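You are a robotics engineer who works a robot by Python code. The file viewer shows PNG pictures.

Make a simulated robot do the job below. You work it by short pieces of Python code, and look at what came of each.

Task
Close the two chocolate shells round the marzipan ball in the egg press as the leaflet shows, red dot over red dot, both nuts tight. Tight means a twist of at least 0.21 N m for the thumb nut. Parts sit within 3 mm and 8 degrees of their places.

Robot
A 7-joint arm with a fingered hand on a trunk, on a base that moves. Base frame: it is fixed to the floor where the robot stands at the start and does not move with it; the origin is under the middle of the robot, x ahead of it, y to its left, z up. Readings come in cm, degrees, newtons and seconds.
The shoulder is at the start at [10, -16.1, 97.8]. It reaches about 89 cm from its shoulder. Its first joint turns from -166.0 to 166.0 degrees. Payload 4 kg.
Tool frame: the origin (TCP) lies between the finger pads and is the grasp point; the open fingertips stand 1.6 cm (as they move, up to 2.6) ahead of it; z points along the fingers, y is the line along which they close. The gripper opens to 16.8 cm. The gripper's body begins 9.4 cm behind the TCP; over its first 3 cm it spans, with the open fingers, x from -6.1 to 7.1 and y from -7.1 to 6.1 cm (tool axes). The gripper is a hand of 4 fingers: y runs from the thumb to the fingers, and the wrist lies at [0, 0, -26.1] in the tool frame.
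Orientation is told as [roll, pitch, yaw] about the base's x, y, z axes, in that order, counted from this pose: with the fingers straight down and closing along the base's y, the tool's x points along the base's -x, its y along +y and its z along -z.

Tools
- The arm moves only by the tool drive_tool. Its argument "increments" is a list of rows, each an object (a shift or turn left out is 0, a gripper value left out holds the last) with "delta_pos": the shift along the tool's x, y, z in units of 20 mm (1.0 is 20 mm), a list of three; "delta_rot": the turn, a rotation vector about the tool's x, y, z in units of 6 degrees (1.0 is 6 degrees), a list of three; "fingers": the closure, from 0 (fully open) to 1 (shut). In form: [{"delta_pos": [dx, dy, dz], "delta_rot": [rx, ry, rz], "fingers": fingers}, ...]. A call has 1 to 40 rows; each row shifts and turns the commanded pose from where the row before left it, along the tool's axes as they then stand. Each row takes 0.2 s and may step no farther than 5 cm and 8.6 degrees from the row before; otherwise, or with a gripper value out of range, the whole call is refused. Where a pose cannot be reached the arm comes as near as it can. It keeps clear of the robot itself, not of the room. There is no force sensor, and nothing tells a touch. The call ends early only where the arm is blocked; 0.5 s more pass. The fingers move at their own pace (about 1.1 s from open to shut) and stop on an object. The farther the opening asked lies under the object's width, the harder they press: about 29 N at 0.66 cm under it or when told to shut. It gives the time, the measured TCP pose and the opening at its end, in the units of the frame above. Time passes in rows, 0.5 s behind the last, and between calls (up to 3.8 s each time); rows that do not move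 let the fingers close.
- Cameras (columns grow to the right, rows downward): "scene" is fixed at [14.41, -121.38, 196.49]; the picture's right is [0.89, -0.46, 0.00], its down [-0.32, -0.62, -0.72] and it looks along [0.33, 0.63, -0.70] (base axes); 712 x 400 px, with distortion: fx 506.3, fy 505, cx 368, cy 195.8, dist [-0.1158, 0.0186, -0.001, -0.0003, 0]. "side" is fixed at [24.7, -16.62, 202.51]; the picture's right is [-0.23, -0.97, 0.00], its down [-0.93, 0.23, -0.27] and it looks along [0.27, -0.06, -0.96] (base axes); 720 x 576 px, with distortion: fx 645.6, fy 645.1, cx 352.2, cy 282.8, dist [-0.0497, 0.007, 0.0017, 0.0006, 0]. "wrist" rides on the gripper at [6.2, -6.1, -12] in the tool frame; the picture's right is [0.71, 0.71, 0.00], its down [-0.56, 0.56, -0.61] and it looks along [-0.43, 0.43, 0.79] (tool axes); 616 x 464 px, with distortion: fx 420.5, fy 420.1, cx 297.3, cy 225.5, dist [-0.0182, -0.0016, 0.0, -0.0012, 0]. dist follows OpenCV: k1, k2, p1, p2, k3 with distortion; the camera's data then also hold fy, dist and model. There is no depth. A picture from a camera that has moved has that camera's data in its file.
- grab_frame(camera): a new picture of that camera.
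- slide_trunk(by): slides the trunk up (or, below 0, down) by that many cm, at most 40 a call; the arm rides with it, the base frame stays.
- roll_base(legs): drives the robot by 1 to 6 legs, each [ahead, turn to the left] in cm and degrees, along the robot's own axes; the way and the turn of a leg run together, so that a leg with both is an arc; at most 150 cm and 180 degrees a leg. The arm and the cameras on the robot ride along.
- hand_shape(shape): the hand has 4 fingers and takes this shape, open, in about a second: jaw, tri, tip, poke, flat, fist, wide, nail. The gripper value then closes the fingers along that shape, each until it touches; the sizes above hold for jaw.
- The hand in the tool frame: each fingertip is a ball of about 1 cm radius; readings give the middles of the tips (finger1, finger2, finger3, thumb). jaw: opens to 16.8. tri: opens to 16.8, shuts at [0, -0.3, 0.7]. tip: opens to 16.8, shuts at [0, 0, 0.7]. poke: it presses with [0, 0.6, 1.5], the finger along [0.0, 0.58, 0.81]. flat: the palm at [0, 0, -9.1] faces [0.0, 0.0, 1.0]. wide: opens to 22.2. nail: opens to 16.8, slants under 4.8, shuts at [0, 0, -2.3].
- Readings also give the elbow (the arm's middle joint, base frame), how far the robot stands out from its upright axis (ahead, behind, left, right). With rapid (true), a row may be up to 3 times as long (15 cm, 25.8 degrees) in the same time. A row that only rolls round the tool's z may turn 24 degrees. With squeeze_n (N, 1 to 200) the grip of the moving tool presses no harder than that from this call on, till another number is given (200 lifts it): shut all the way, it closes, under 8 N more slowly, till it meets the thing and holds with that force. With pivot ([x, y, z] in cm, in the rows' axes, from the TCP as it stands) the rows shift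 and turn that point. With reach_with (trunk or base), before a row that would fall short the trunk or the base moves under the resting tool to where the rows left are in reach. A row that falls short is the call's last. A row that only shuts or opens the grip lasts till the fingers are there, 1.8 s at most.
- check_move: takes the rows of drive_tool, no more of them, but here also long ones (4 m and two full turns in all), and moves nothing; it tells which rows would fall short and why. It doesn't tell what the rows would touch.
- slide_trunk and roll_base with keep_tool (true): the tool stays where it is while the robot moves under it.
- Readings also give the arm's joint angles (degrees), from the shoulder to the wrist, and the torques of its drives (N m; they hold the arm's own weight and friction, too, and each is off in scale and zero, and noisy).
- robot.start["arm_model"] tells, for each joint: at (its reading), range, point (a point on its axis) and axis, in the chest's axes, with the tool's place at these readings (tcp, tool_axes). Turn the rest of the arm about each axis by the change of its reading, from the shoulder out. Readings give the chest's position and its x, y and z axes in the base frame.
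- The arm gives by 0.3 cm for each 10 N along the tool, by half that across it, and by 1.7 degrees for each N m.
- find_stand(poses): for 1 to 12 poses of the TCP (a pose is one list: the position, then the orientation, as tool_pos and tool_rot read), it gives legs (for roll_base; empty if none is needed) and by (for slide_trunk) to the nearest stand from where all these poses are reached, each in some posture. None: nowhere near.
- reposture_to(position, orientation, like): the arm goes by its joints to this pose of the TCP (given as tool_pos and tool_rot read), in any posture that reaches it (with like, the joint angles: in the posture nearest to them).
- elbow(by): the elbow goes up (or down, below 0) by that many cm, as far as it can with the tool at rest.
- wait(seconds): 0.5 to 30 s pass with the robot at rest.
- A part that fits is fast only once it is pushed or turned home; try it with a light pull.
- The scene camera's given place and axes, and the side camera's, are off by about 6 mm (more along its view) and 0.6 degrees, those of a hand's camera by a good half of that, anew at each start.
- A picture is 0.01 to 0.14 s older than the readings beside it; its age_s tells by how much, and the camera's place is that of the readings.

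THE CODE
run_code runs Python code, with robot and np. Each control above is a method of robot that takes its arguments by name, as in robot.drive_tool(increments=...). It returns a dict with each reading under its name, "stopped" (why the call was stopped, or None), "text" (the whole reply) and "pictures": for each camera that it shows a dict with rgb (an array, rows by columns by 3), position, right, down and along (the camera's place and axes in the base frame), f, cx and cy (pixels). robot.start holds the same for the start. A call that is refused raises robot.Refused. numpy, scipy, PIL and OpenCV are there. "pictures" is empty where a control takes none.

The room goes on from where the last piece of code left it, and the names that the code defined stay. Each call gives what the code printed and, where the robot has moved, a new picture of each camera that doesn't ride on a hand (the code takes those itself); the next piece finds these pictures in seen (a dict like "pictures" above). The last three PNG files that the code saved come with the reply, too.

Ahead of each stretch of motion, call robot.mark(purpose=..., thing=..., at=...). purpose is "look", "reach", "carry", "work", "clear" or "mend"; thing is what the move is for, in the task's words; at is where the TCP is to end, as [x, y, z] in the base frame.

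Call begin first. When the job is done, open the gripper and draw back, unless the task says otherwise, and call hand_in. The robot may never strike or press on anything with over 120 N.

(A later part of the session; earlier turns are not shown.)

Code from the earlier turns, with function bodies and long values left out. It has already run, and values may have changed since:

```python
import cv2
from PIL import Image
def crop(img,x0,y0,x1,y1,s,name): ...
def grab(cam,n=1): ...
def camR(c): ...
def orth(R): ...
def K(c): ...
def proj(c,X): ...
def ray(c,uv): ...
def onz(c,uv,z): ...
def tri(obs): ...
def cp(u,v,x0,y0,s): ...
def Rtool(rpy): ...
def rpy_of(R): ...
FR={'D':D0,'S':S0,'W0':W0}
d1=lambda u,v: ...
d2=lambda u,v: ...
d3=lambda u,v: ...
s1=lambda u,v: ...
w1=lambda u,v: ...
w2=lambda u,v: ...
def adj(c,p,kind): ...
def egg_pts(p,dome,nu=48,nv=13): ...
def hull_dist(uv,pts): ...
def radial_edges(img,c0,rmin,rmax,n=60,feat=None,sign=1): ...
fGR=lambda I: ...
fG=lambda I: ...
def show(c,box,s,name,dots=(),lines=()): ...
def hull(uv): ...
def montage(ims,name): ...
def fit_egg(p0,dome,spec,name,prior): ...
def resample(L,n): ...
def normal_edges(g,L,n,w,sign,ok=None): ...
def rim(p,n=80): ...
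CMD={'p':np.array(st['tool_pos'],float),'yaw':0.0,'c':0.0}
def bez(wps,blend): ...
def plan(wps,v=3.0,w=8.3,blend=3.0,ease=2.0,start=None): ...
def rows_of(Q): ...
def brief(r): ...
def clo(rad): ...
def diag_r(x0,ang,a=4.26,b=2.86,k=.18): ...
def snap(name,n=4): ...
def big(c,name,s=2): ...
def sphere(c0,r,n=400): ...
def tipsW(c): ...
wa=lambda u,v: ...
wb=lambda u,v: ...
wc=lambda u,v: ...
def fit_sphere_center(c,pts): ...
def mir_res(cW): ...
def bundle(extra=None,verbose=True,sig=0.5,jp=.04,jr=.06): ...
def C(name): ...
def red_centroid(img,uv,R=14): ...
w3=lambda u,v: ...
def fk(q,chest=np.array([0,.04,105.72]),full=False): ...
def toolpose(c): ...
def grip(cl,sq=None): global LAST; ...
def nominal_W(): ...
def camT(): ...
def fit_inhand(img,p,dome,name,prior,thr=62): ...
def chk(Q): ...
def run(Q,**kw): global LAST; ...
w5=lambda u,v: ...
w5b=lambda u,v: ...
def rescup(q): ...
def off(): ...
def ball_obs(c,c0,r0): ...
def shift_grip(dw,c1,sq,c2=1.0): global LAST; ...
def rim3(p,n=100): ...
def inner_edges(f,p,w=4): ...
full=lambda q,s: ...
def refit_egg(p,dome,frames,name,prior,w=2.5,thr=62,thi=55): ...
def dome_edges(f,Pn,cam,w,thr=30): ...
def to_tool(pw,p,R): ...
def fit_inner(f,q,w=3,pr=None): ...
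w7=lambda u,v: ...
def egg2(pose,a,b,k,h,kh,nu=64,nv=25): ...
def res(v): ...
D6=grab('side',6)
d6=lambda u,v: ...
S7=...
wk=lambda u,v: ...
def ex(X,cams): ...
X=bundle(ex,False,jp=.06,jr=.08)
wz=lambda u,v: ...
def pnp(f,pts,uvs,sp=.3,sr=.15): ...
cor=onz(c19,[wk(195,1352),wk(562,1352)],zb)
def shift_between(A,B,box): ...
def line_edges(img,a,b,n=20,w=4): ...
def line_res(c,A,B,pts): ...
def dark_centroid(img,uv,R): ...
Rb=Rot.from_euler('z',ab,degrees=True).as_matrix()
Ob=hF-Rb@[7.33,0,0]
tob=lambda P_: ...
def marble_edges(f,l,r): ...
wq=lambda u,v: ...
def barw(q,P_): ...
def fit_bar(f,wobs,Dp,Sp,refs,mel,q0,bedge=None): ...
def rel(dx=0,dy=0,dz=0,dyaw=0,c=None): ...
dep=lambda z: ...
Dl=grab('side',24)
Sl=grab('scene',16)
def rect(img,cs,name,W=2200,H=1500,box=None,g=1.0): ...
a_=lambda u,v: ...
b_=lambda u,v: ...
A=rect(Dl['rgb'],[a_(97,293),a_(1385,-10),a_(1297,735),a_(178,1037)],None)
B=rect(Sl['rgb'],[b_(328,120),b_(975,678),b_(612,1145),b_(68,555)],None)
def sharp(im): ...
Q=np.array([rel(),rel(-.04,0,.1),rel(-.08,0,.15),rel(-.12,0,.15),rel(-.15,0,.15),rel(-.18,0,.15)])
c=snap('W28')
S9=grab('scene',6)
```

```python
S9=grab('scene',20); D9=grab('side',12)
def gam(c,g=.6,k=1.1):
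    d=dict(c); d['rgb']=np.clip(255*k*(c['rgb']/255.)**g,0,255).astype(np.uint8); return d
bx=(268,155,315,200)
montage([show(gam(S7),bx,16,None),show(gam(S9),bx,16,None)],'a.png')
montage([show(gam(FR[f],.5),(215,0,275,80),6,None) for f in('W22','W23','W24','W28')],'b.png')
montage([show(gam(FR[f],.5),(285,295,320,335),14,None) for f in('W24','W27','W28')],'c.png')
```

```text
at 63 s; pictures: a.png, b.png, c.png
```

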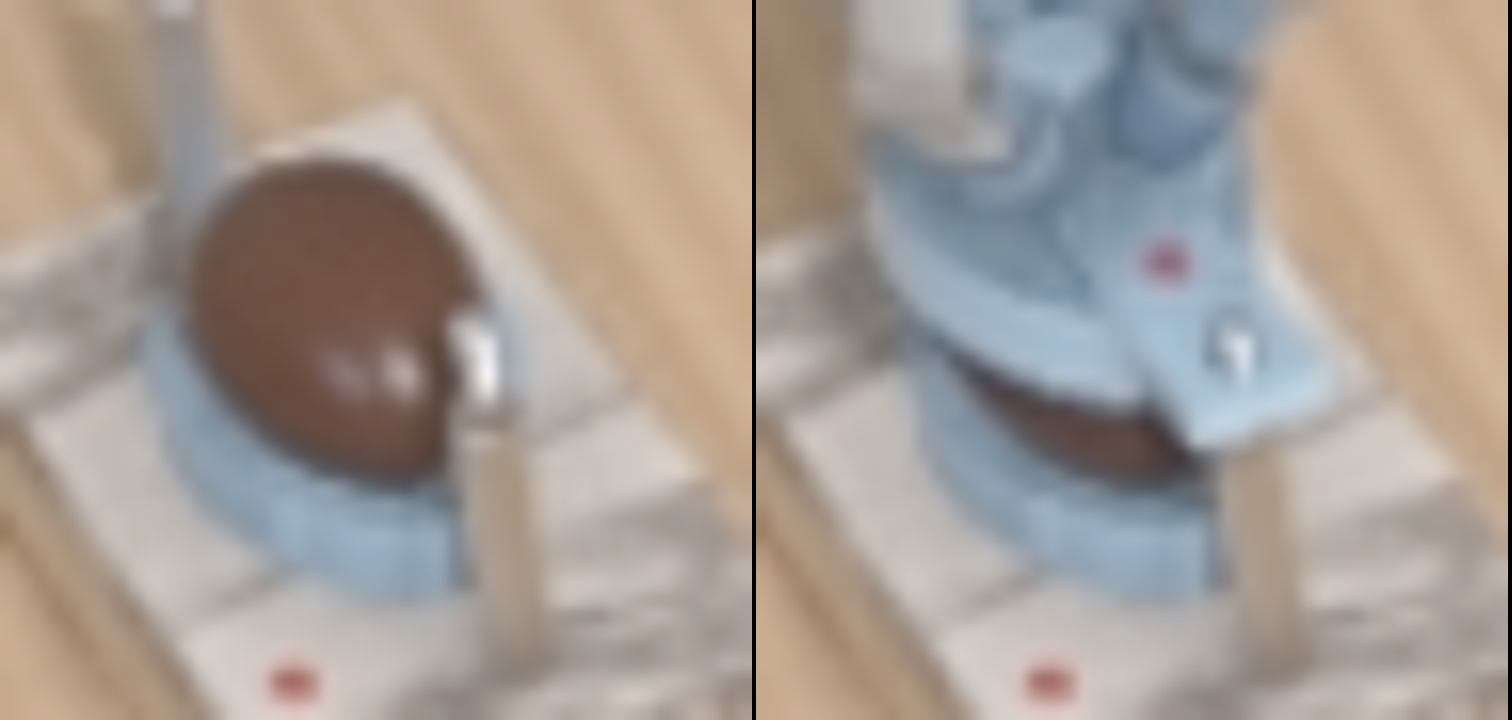

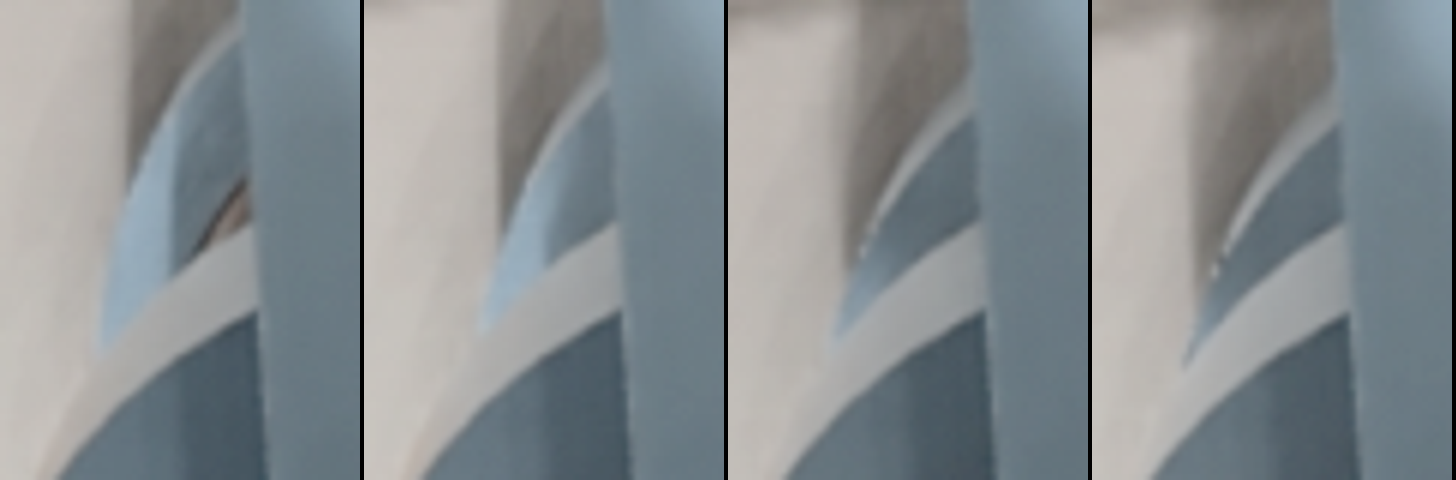

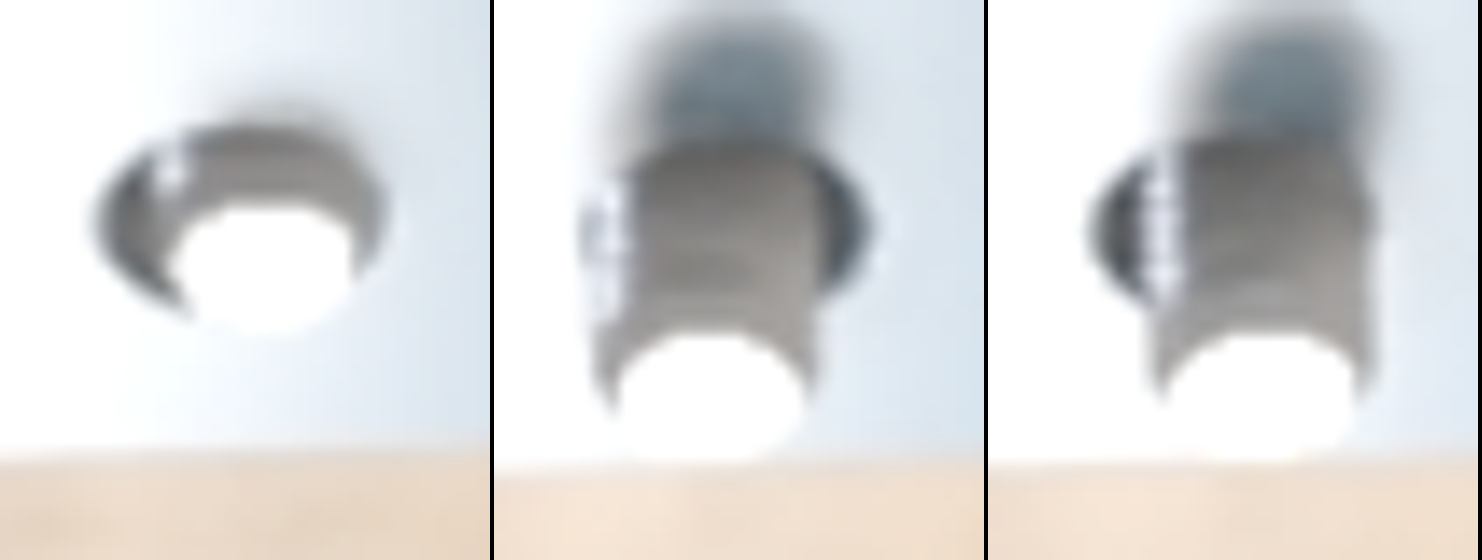

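```python
Image.fromarray(A[:750,:1650]).save('a.png'); Image.fromarray(sharp(A)[:750,1100:]).save('b.png')
cs=[tri([(C('D'),a_(*p)),(C('S'),b_(*q))]) for p,q in(((97,293),(328,120)),((1385,-10),(975,678)),((1297,735),(612,1145)),((178,1037),(68,555)))]
Pc=np.array([c[0] for c in cs]); print(Pc,[c[1] for c in cs]); print([np.linalg.norm(Pc[i]-Pc[(i+1)%4]) for i in range(4)])
Image.fromarray(np.hstack([cv2.resize(A[900:1450,:550],None,fx=1.5,fy=1.5,interpolation=cv2.INTER_CUBIC),cv2.resize(A[900:1450,1090:1640],None,fx=1.5,fy=1.5,interpolation=cv2.INTER_CUBIC)])).save('c.png')
```

```text
[[ 90.5  -37.97 107.69]
 [ 92.05 -77.99 107.87]
 [ 79.23 -78.59  85.47]
 [ 77.57 -38.45  85.04]] [[array([0. , 0.5]), array([ 0.2, -0.2])], [array([-0. ,  0.1]), array([ 0., -0.])], [array([0. , 0.5]), array([ 0.4, -0.2])], [array([-0. , -0.4]), array([-0.3,  0.2])]]
[np.float64(40.045328370877805), np.float64(25.817816945885262), np.float64(40.174599941150746), np.float64(26.08647385184493)]
at 63 s; pictures: a.png, b.png, c.png
```

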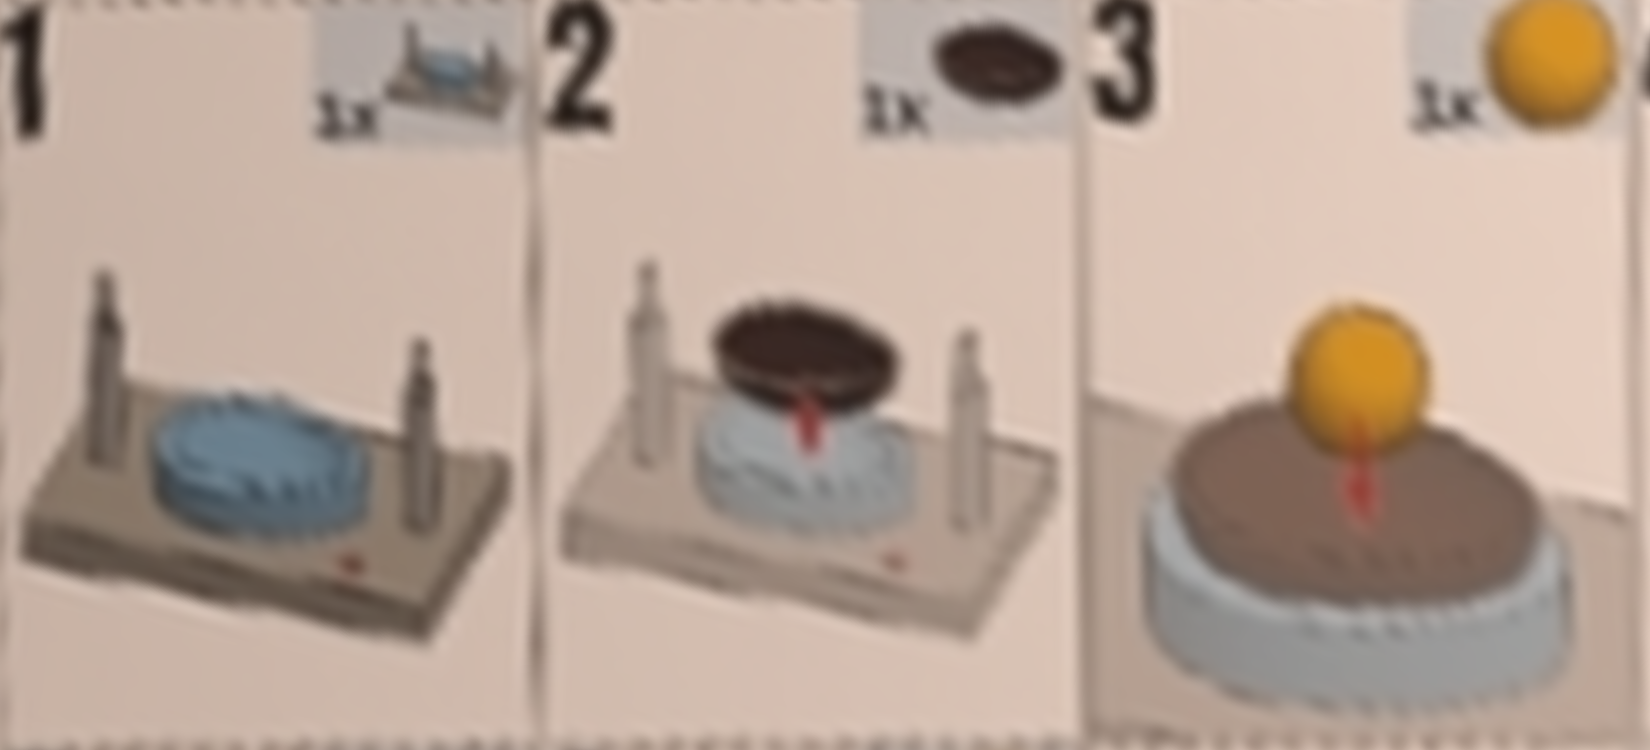

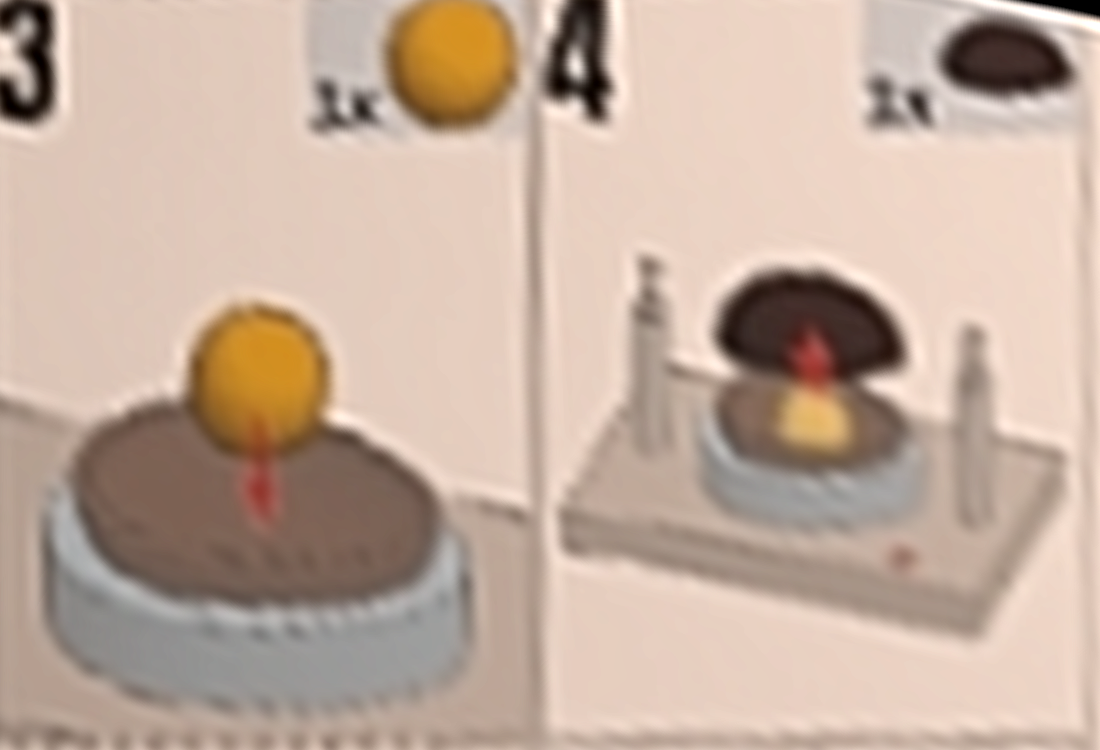

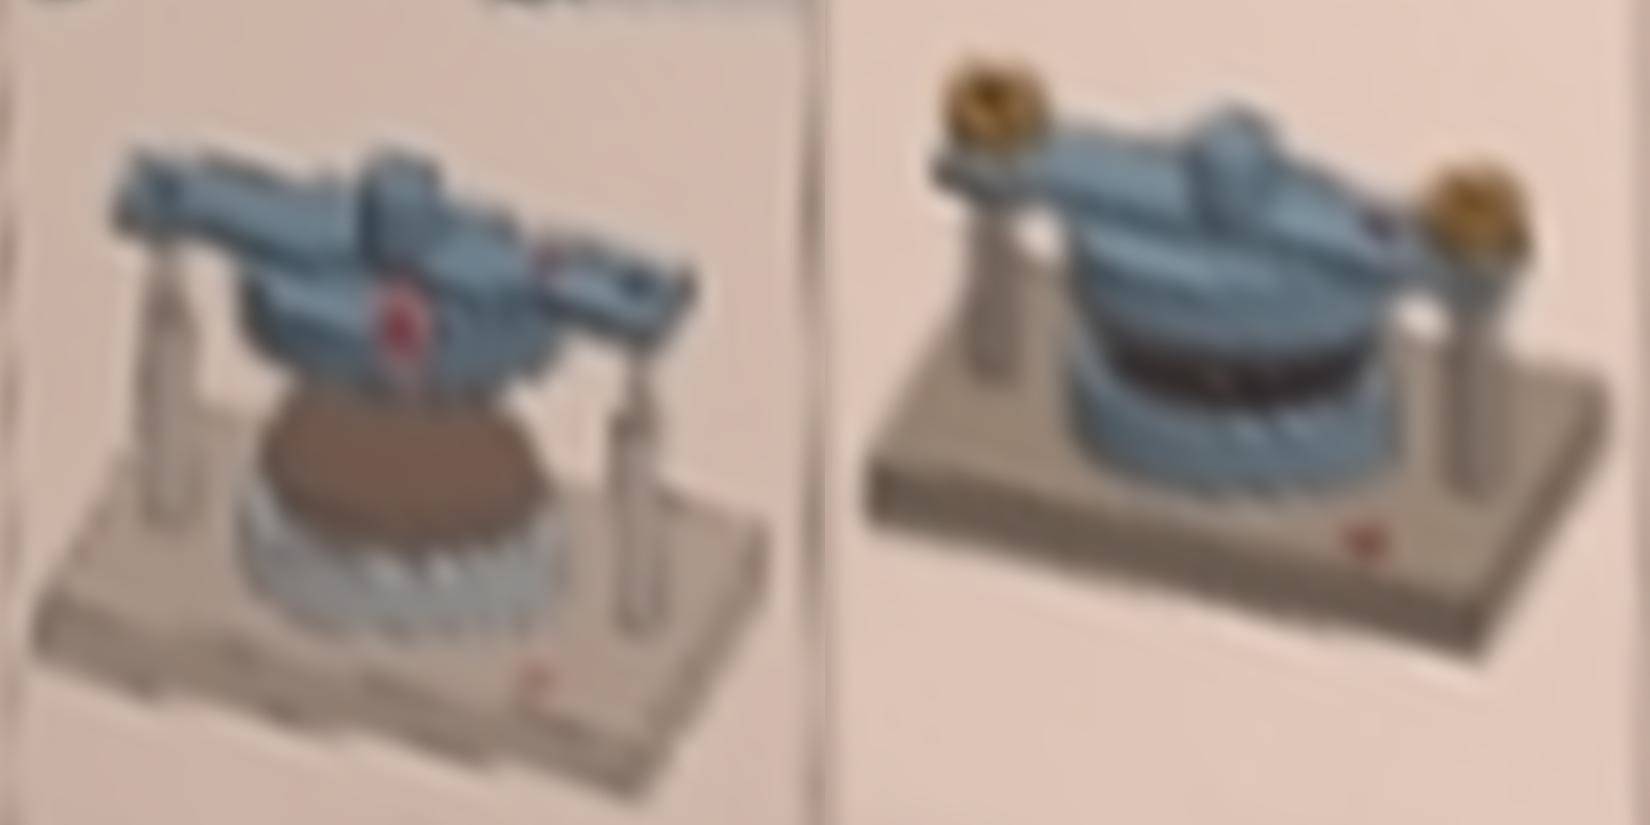

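```python
c=C('W19')
def cupo(a,b,k,x0,z): return rim([x0,0,z,0,a,b,k],120)@Rb.T+Ob
ims=[]
for f,bx,s in(('W19',(215,0,395,200),4),('W20',(195,10,415,230),4)):
    cc=C(f) if f=='W19' else pnp('W20',np.array([X['bardot'],X['barholeF'],X['knob'],*cor]),np.array([red_centroid(FR['W20']['rgb'],w2(603,528)),wz(557,1135),wz(564,640),wz(420,1220),wz(695,1219)]))[0]
    ims.append(show(gam(FR[f],.7),bx,s,None,[],[proj(cc,cupo(4.93,3.48,.16,-.15,-.75)),proj(cc,cupo(4.93,3.48,.16,-.15,-2.98))]))
montage(ims,'a.png')
cd=C('D'); cs=C('S')
montage([show(gam(D6,.7),(95,300,165,380),10,None,[],[proj(cd,cupo(4.93,3.48,.16,-.15,z)) for z in(-.75,-2.98)]),show(gam(S7,.7),(260,118,320,158),14,None,[],[proj(cs,cupo(4.93,3.48,.16,-.15,z)) for z in(-.75,-2.98)])],'b.png')
```

```text
at 63 s; pictures: a.png, b.png
```

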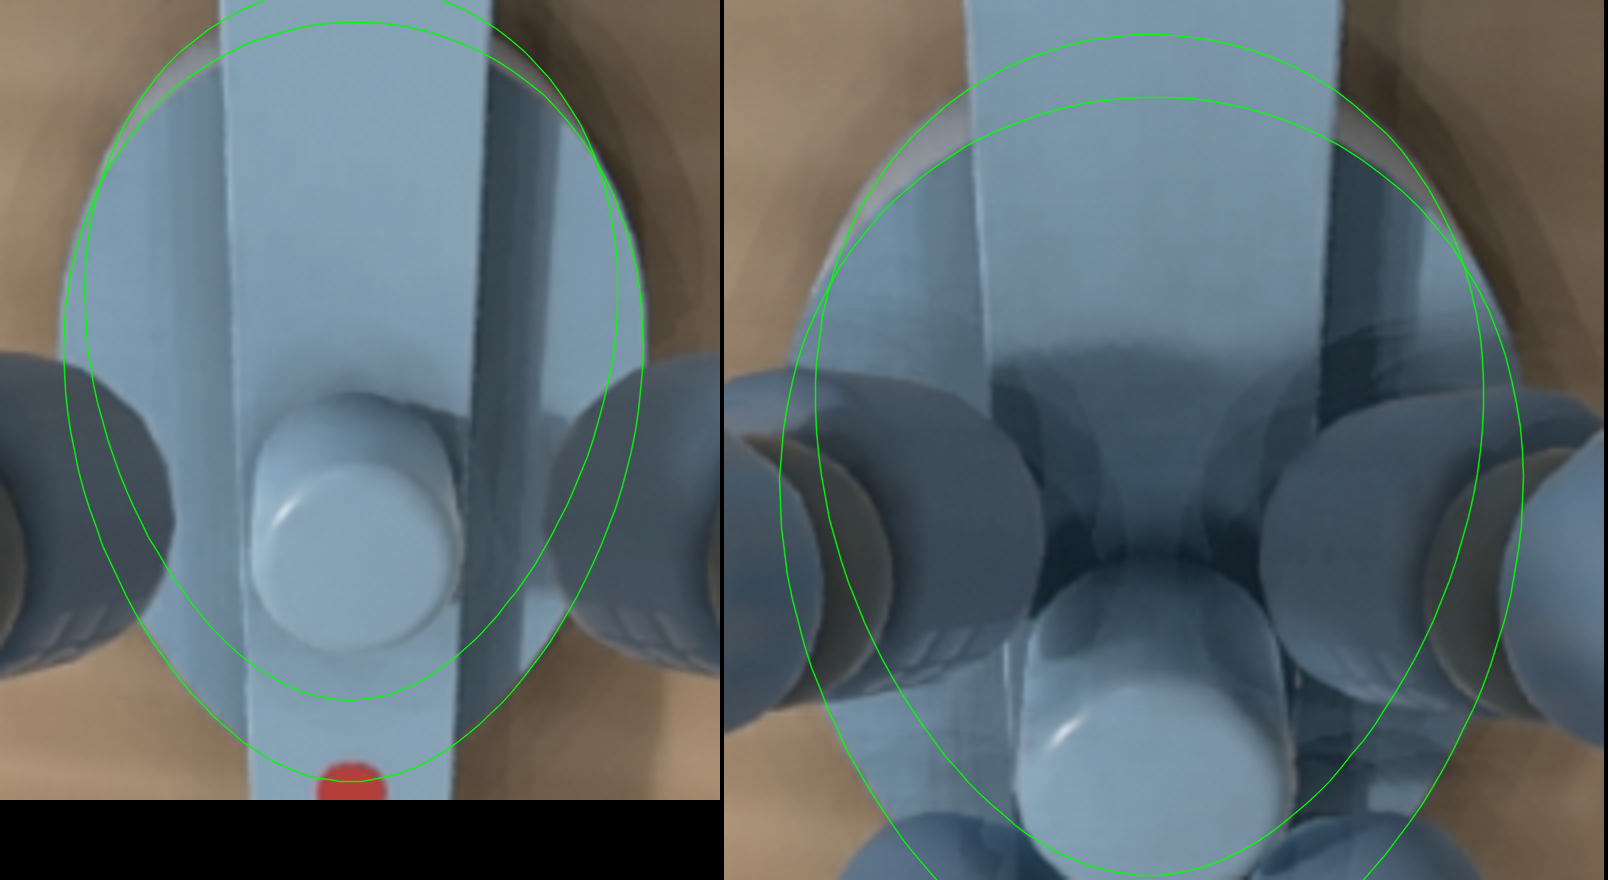

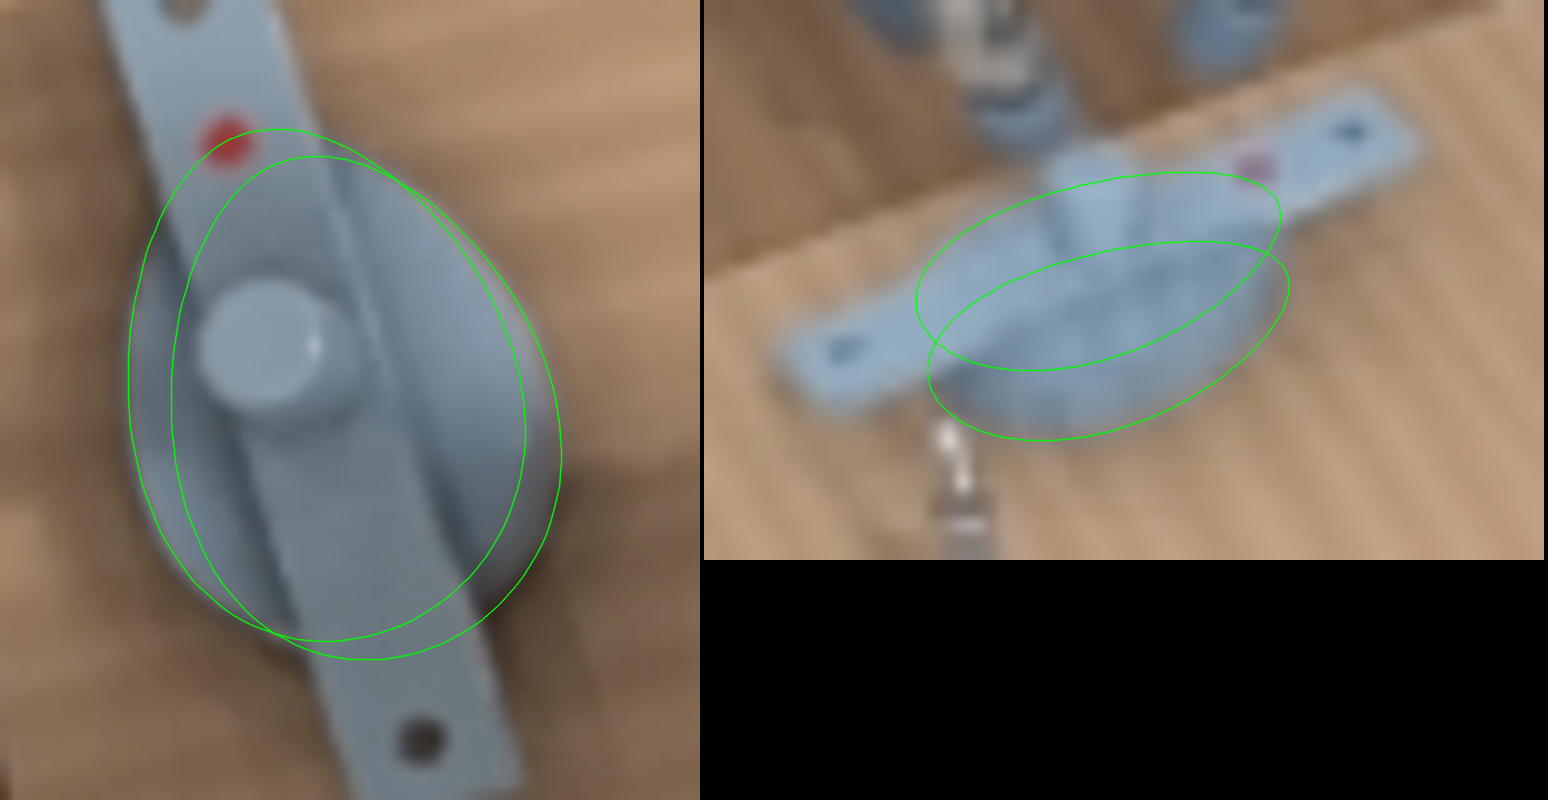

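```python
Q=np.array([rel(),rel(.05,-.05,0),rel(.1,-.1,0),rel(.13,-.15,-.03),rel(.13,-.2,-.05),rel(.13,-.25,-.05)])
run(Q); c=snap('W29'); S9=grab('scene',6)
montage([show(c,(255,170,355,340),6,None),show(S9,(265,140,315,195),14,None)],'b.png')
```

```text
{'stopped': None, 'time': 63.7, 'tool_pos': [47.78, -4.98, 97.31], 'tool_rot': [0.2, 0.1, -131.9], 'finger_gap': 1.92, 'fingertips': [[1.84, 0.01, 0.69], [-0.03, 1.81, 0.67], [-1.82, 0.04, 0.54], [-0.04, -1.73, 0.6]], 'joint angles': [48.9, -62.6, -0.6, 108.3, 0.4, 72.0, 55.4], 'joint torques': [0.88, 1.61, -7.14, -4.95, 0.59, 0.52, -0.04]}
cmd [47.96 -5.2  97.  ] -132.47 1.0 rows 5 | cam-tool [47.96 -5.03 97.4 ] [   0.32   -0.03 -131.94] chest z 102.47
at 64 s; pictures: scene, side, b.png
```

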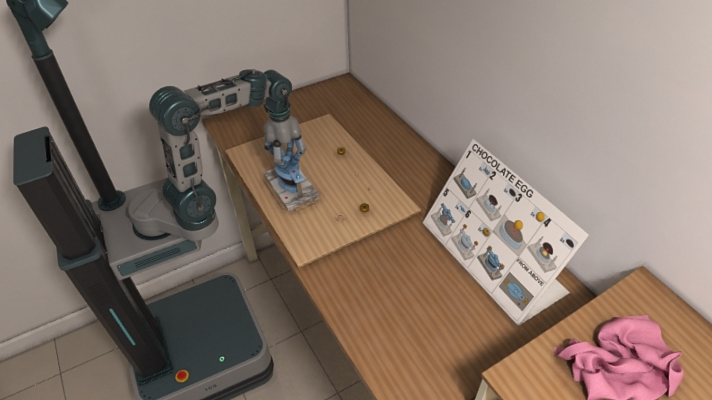

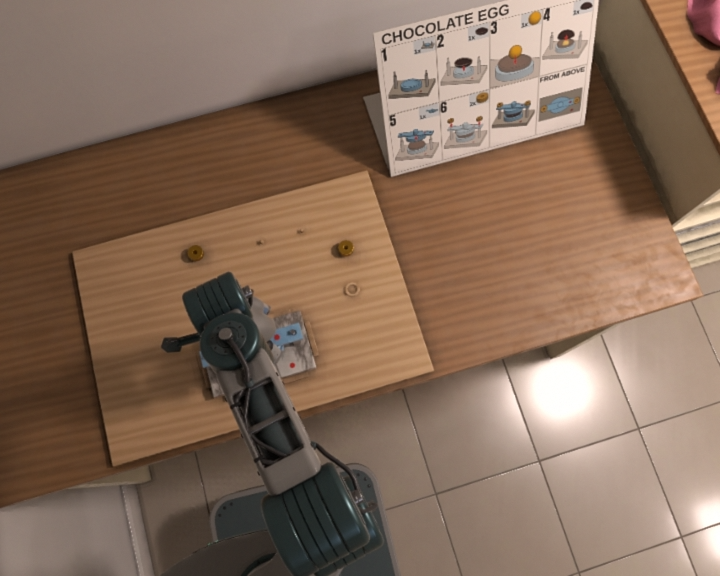

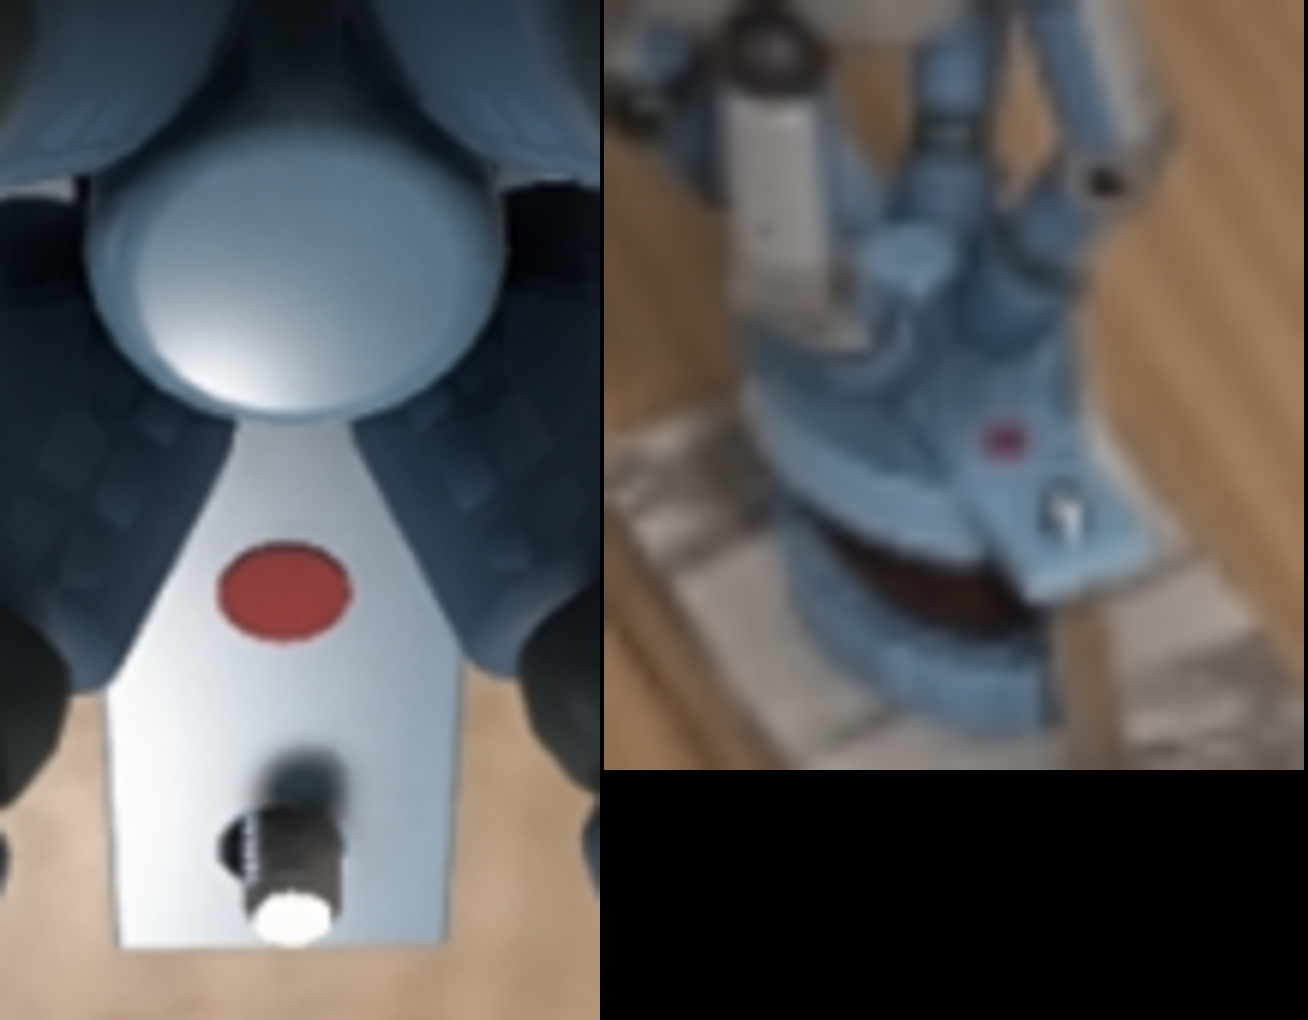

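```python
Q=np.array([rel(),rel(.0,.15,0),rel(.02,.27,0),rel(.03,.35,0),rel(.04,.42,0),rel(.05,.48,0)])
run(Q); c=snap('W30'); S9=grab('scene',6)
montage([show(c,(255,170,355,340),6,None),show(S9,(265,140,315,195),14,None)],'b.png')
```

```text
{'stopped': None, 'time': 64.9, 'tool_pos': [47.99, -4.76, 97.1], 'tool_rot': [0.2, -0.1, -132.2], 'finger_gap': 1.92, 'fingertips': [[1.74, 0.02, 0.73], [-0.03, 1.81, 0.67], [-1.96, 0.06, 0.55], [-0.04, -1.73, 0.6]], 'joint angles': [48.5, -62.7, -0.4, 108.6, 0.6, 71.8, 55.8], 'joint torques': [-1.03, -0.6, -8.96, -6.15, -0.07, 0.04, 0.03]}
cmd [48.01 -4.72 97.  ] -132.47 1.0 rows 5 | cam-tool [47.85 -4.77 96.97] [   0.07   -0.2  -132.19] chest z 102.47
at 65 s; pictures: scene, side, b.png
```

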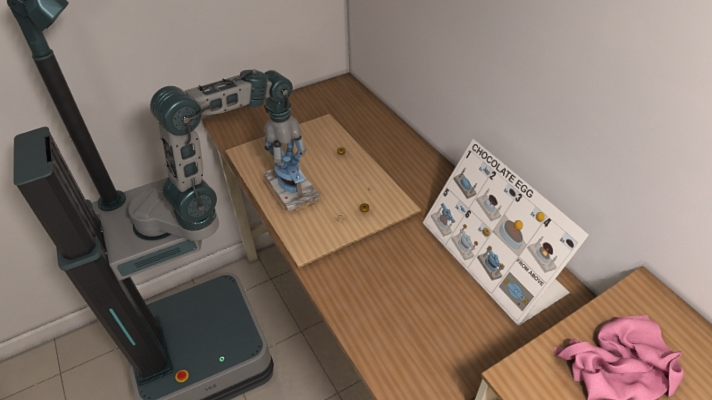

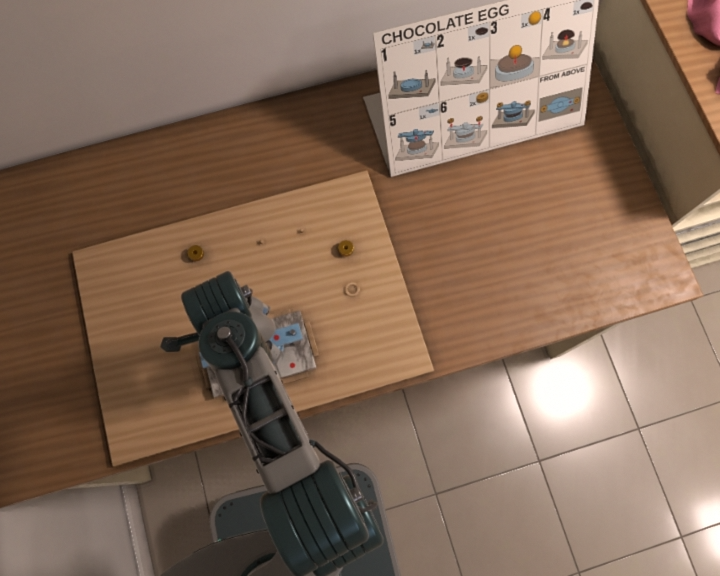

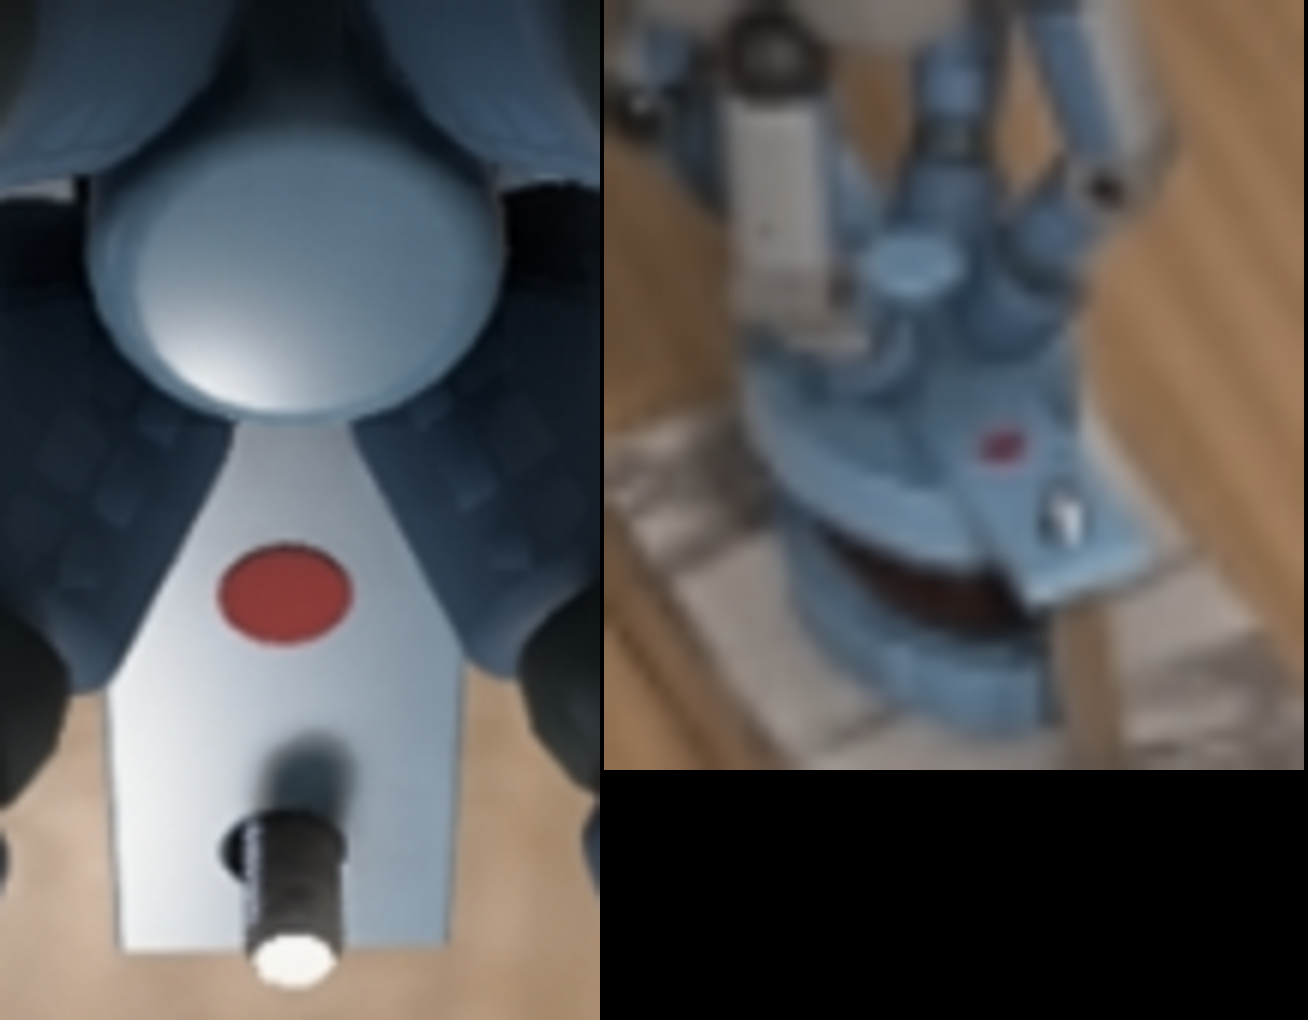

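```python
robot.mark(purpose='carry',thing='top bar of the egg press',at=[47.95,-4.8,96.5])
Q=np.array([rel(),rel(.01,-.01,-.25),rel(.02,-.02,-.55),rel(.02,-.02,-.75)])
run(Q); c=snap('W31'); S9=grab('scene',6); D9=grab('side',6)
montage([show(c,(255,170,355,350),6,None),show(S9,(265,140,315,195),14,None)],'b.png'); big(c,'a.png')
```

```text
{'stopped': None, 'time': 65.8, 'tool_pos': [47.82, -4.87, 96.63], 'tool_rot': [0.2, -0.1, -132.2], 'finger_gap': 1.92, 'fingertips': [[1.74, 0.02, 0.73], [-0.03, 1.81, 0.67], [-1.96, 0.06, 0.55], [-0.04, -1.73, 0.6]], 'joint angles': [48.5, -62.8, 0.0, 109.3, 0.6, 70.7, 55.8], 'joint torques': [-0.68, -0.5, -7.96, -5.36, -0.32, -0.16, 0.04]}
cmd [48.03 -4.74 96.25] -132.47 1.0 rows 3 | cam-tool [48.   -4.83 96.59] [   0.13   -0.11 -132.13] chest z 102.49
at 66 s; pictures: scene, side, b.png, a.png
```

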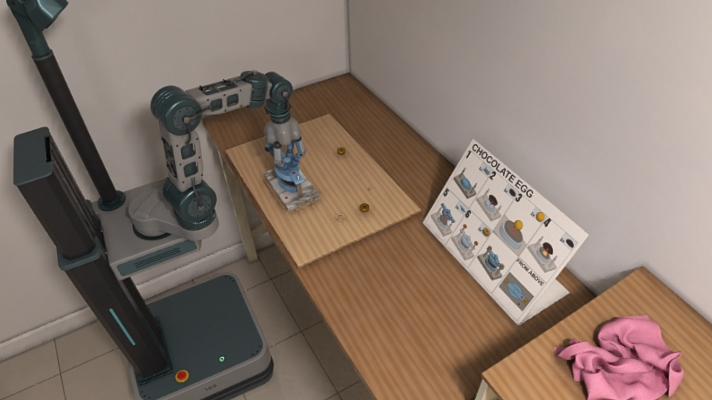

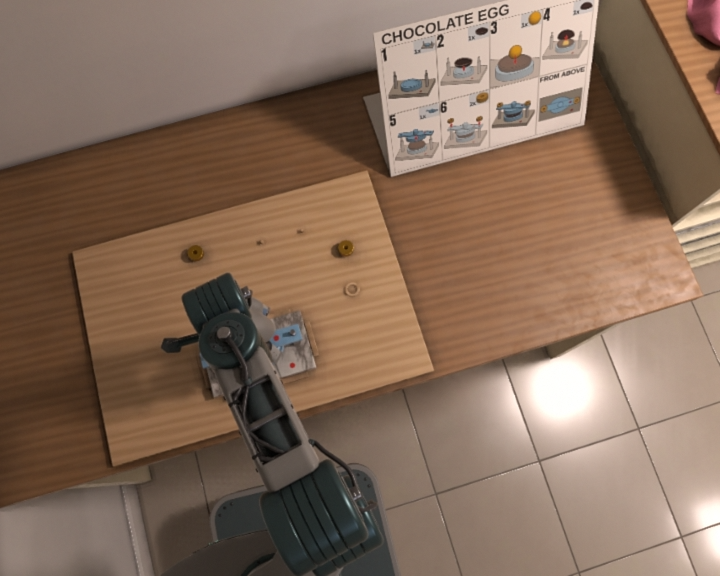

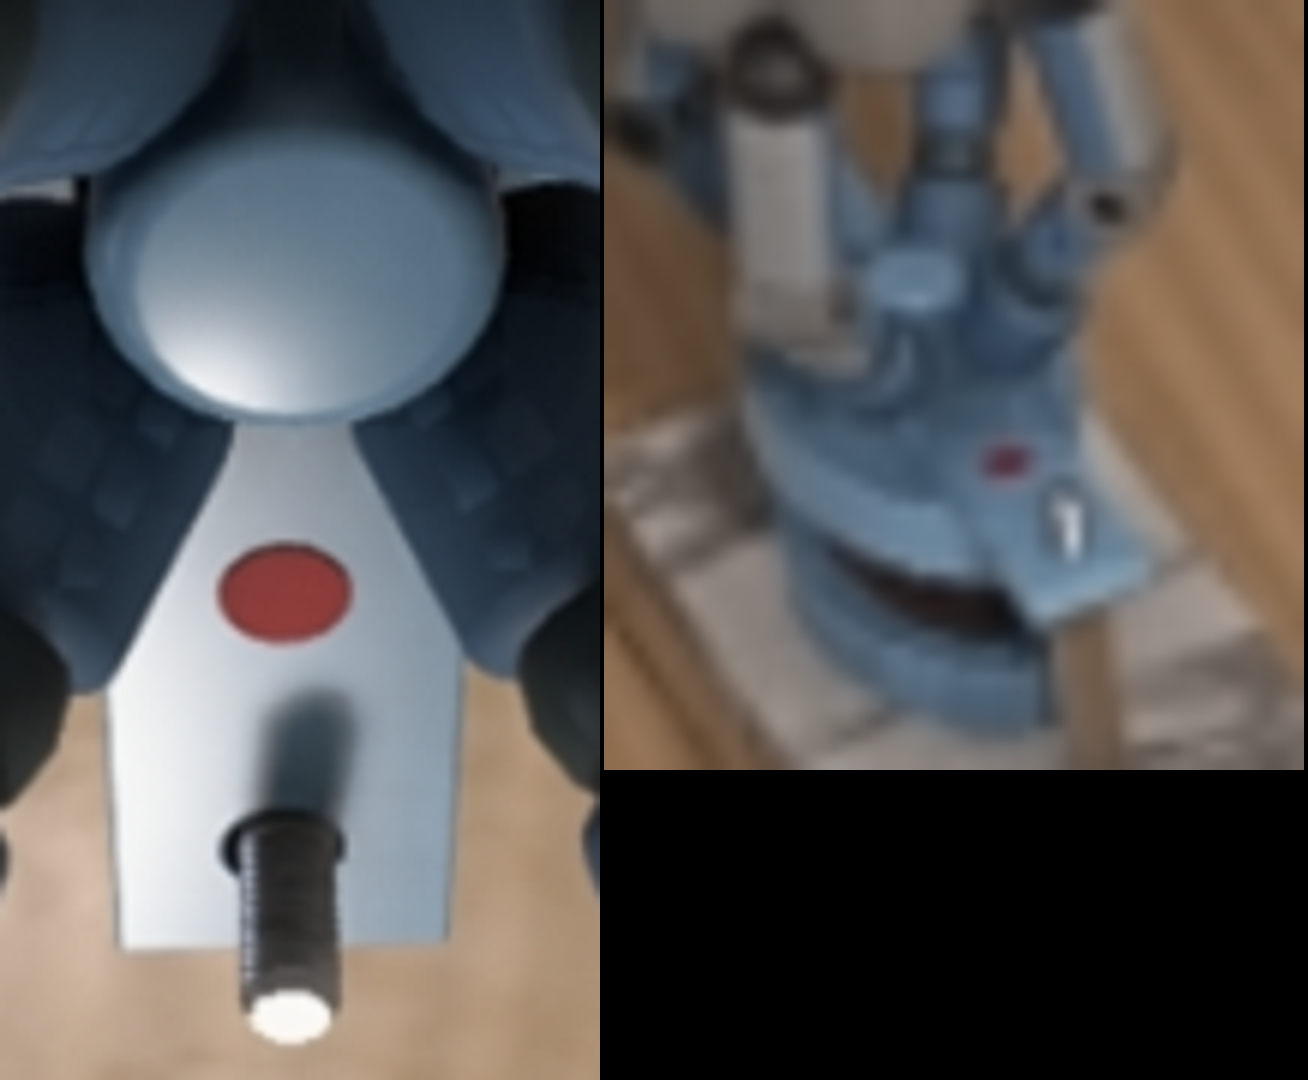

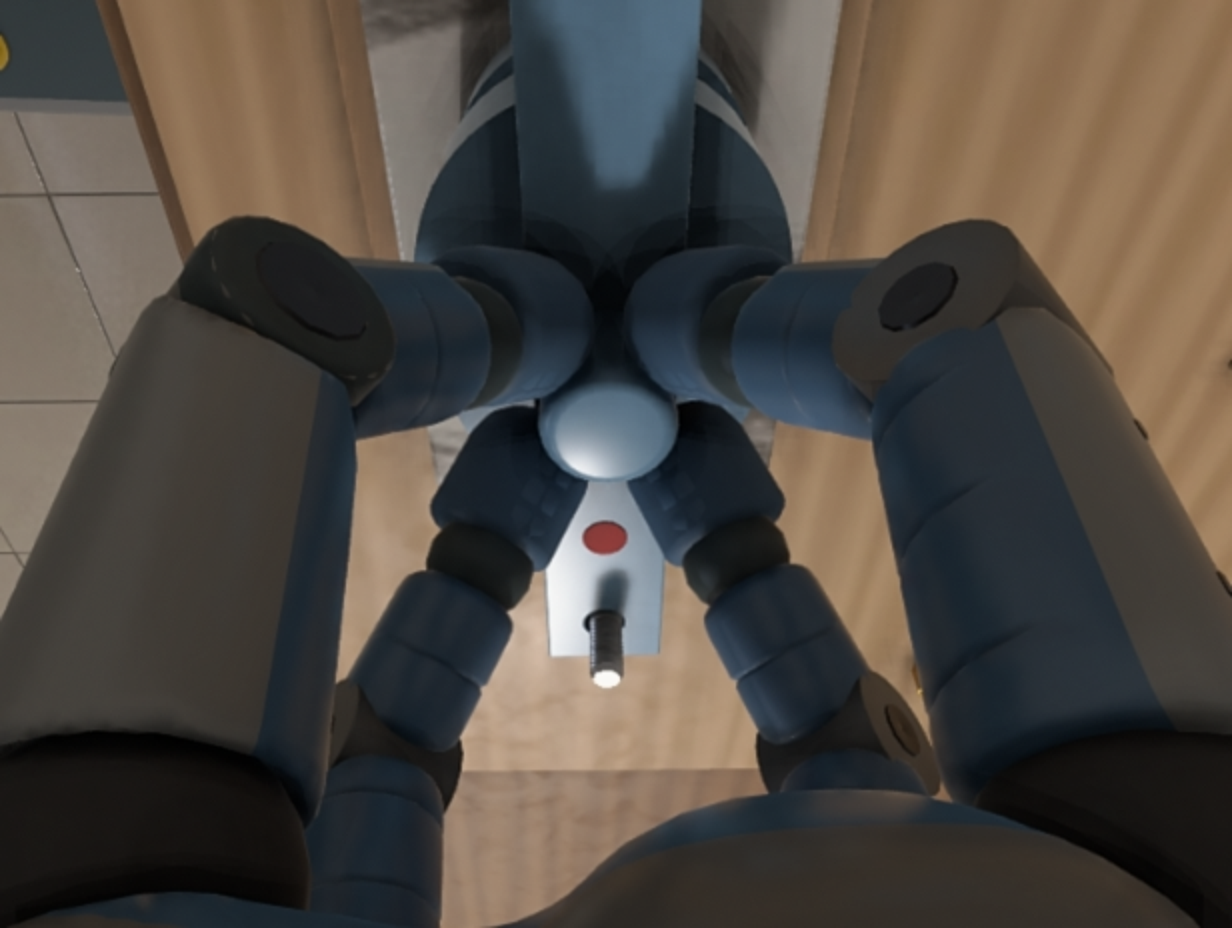

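```python
robot.mark(purpose='clear',thing='top bar of the egg press',at=[48.0,-4.8,100.0])
LAST=robot.drive_tool(increments=[{'delta_pos':[0,0,-.17],'fingers':1.0},{'fingers':.76}]); CMD['p'][2]+=.34; CMD['c']=.76; brief(LAST)
c=grab('wrist',2); crop(c['rgb'],225,150,385,360,5,'c.png')
n=X['nutR']
Q=plan([[*CMD['p'][:2],101,-130,.76],[n[0]+.15,n[1],99,-42,.7],[n[0]+.15,n[1],92.5,-30,.7]],blend=3,v=3.2)
if chk(np.vstack([Q,plan([[n[0],n[1],87,-30,.7]],start=Q[-1])[1:]])):
    robot.mark(purpose='reach',thing='thumb nut',at=[float(n[0]),float(n[1]),87.15])
    run(Q); c=snap('W32'); big(c,'a.png')
    D10=grab('side',8); S10=grab('scene',8); montage([show(D10,(190,305,330,400),7,None),show(S10,(255,140,325,215),9,None)],'b.png')
```

```text
{'stopped': None, 'time': 67.2, 'tool_pos': [47.93, -4.8, 96.68], 'tool_rot': [0.2, -0.1, -132.2], 'finger_gap': 4.05, 'fingertips': [[3.01, 0.01, 0.69], [0.07, 2.93, 0.69], [-2.88, 0.07, 0.52], [-0.01, -2.97, 0.66]], 'joint angles': [48.4, -62.7, -0.2, 109.1, 0.6, 71.1, 55.8], 'joint torques': [-0.75, -0.25, -8.22, -6.12, -0.13, -0.05, 0.01]}
20 every row is in reach
{'stopped': None, 'time': 71.1, 'tool_pos': [63.82, -24.97, 92.47], 'tool_rot': [0.0, 0.1, -29.7], 'finger_gap': 5.0, 'fingertips': [[3.29, -0.05, 0.72], [-0.06, 3.56, 0.73], [-3.51, 0.03, 0.6], [-0.01, -3.49, 0.69]], 'joint angles': [63.4, -48.9, 53.1, 37.2, -21.7, 89.8, -53.1], 'joint torques': [-1.33, -0.2, -17.79, -5.87, -0.09, -0.11, 0.04]}
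cmd [ 63.98 -25.13  92.5 ] -30.0 0.7 rows 16 | cam-tool [ 63.74 -25.    92.58] [ -0.     0.01 -29.72] chest z 102.43
at 71 s; pictures: scene, side, c.png, a.png, b.png
```

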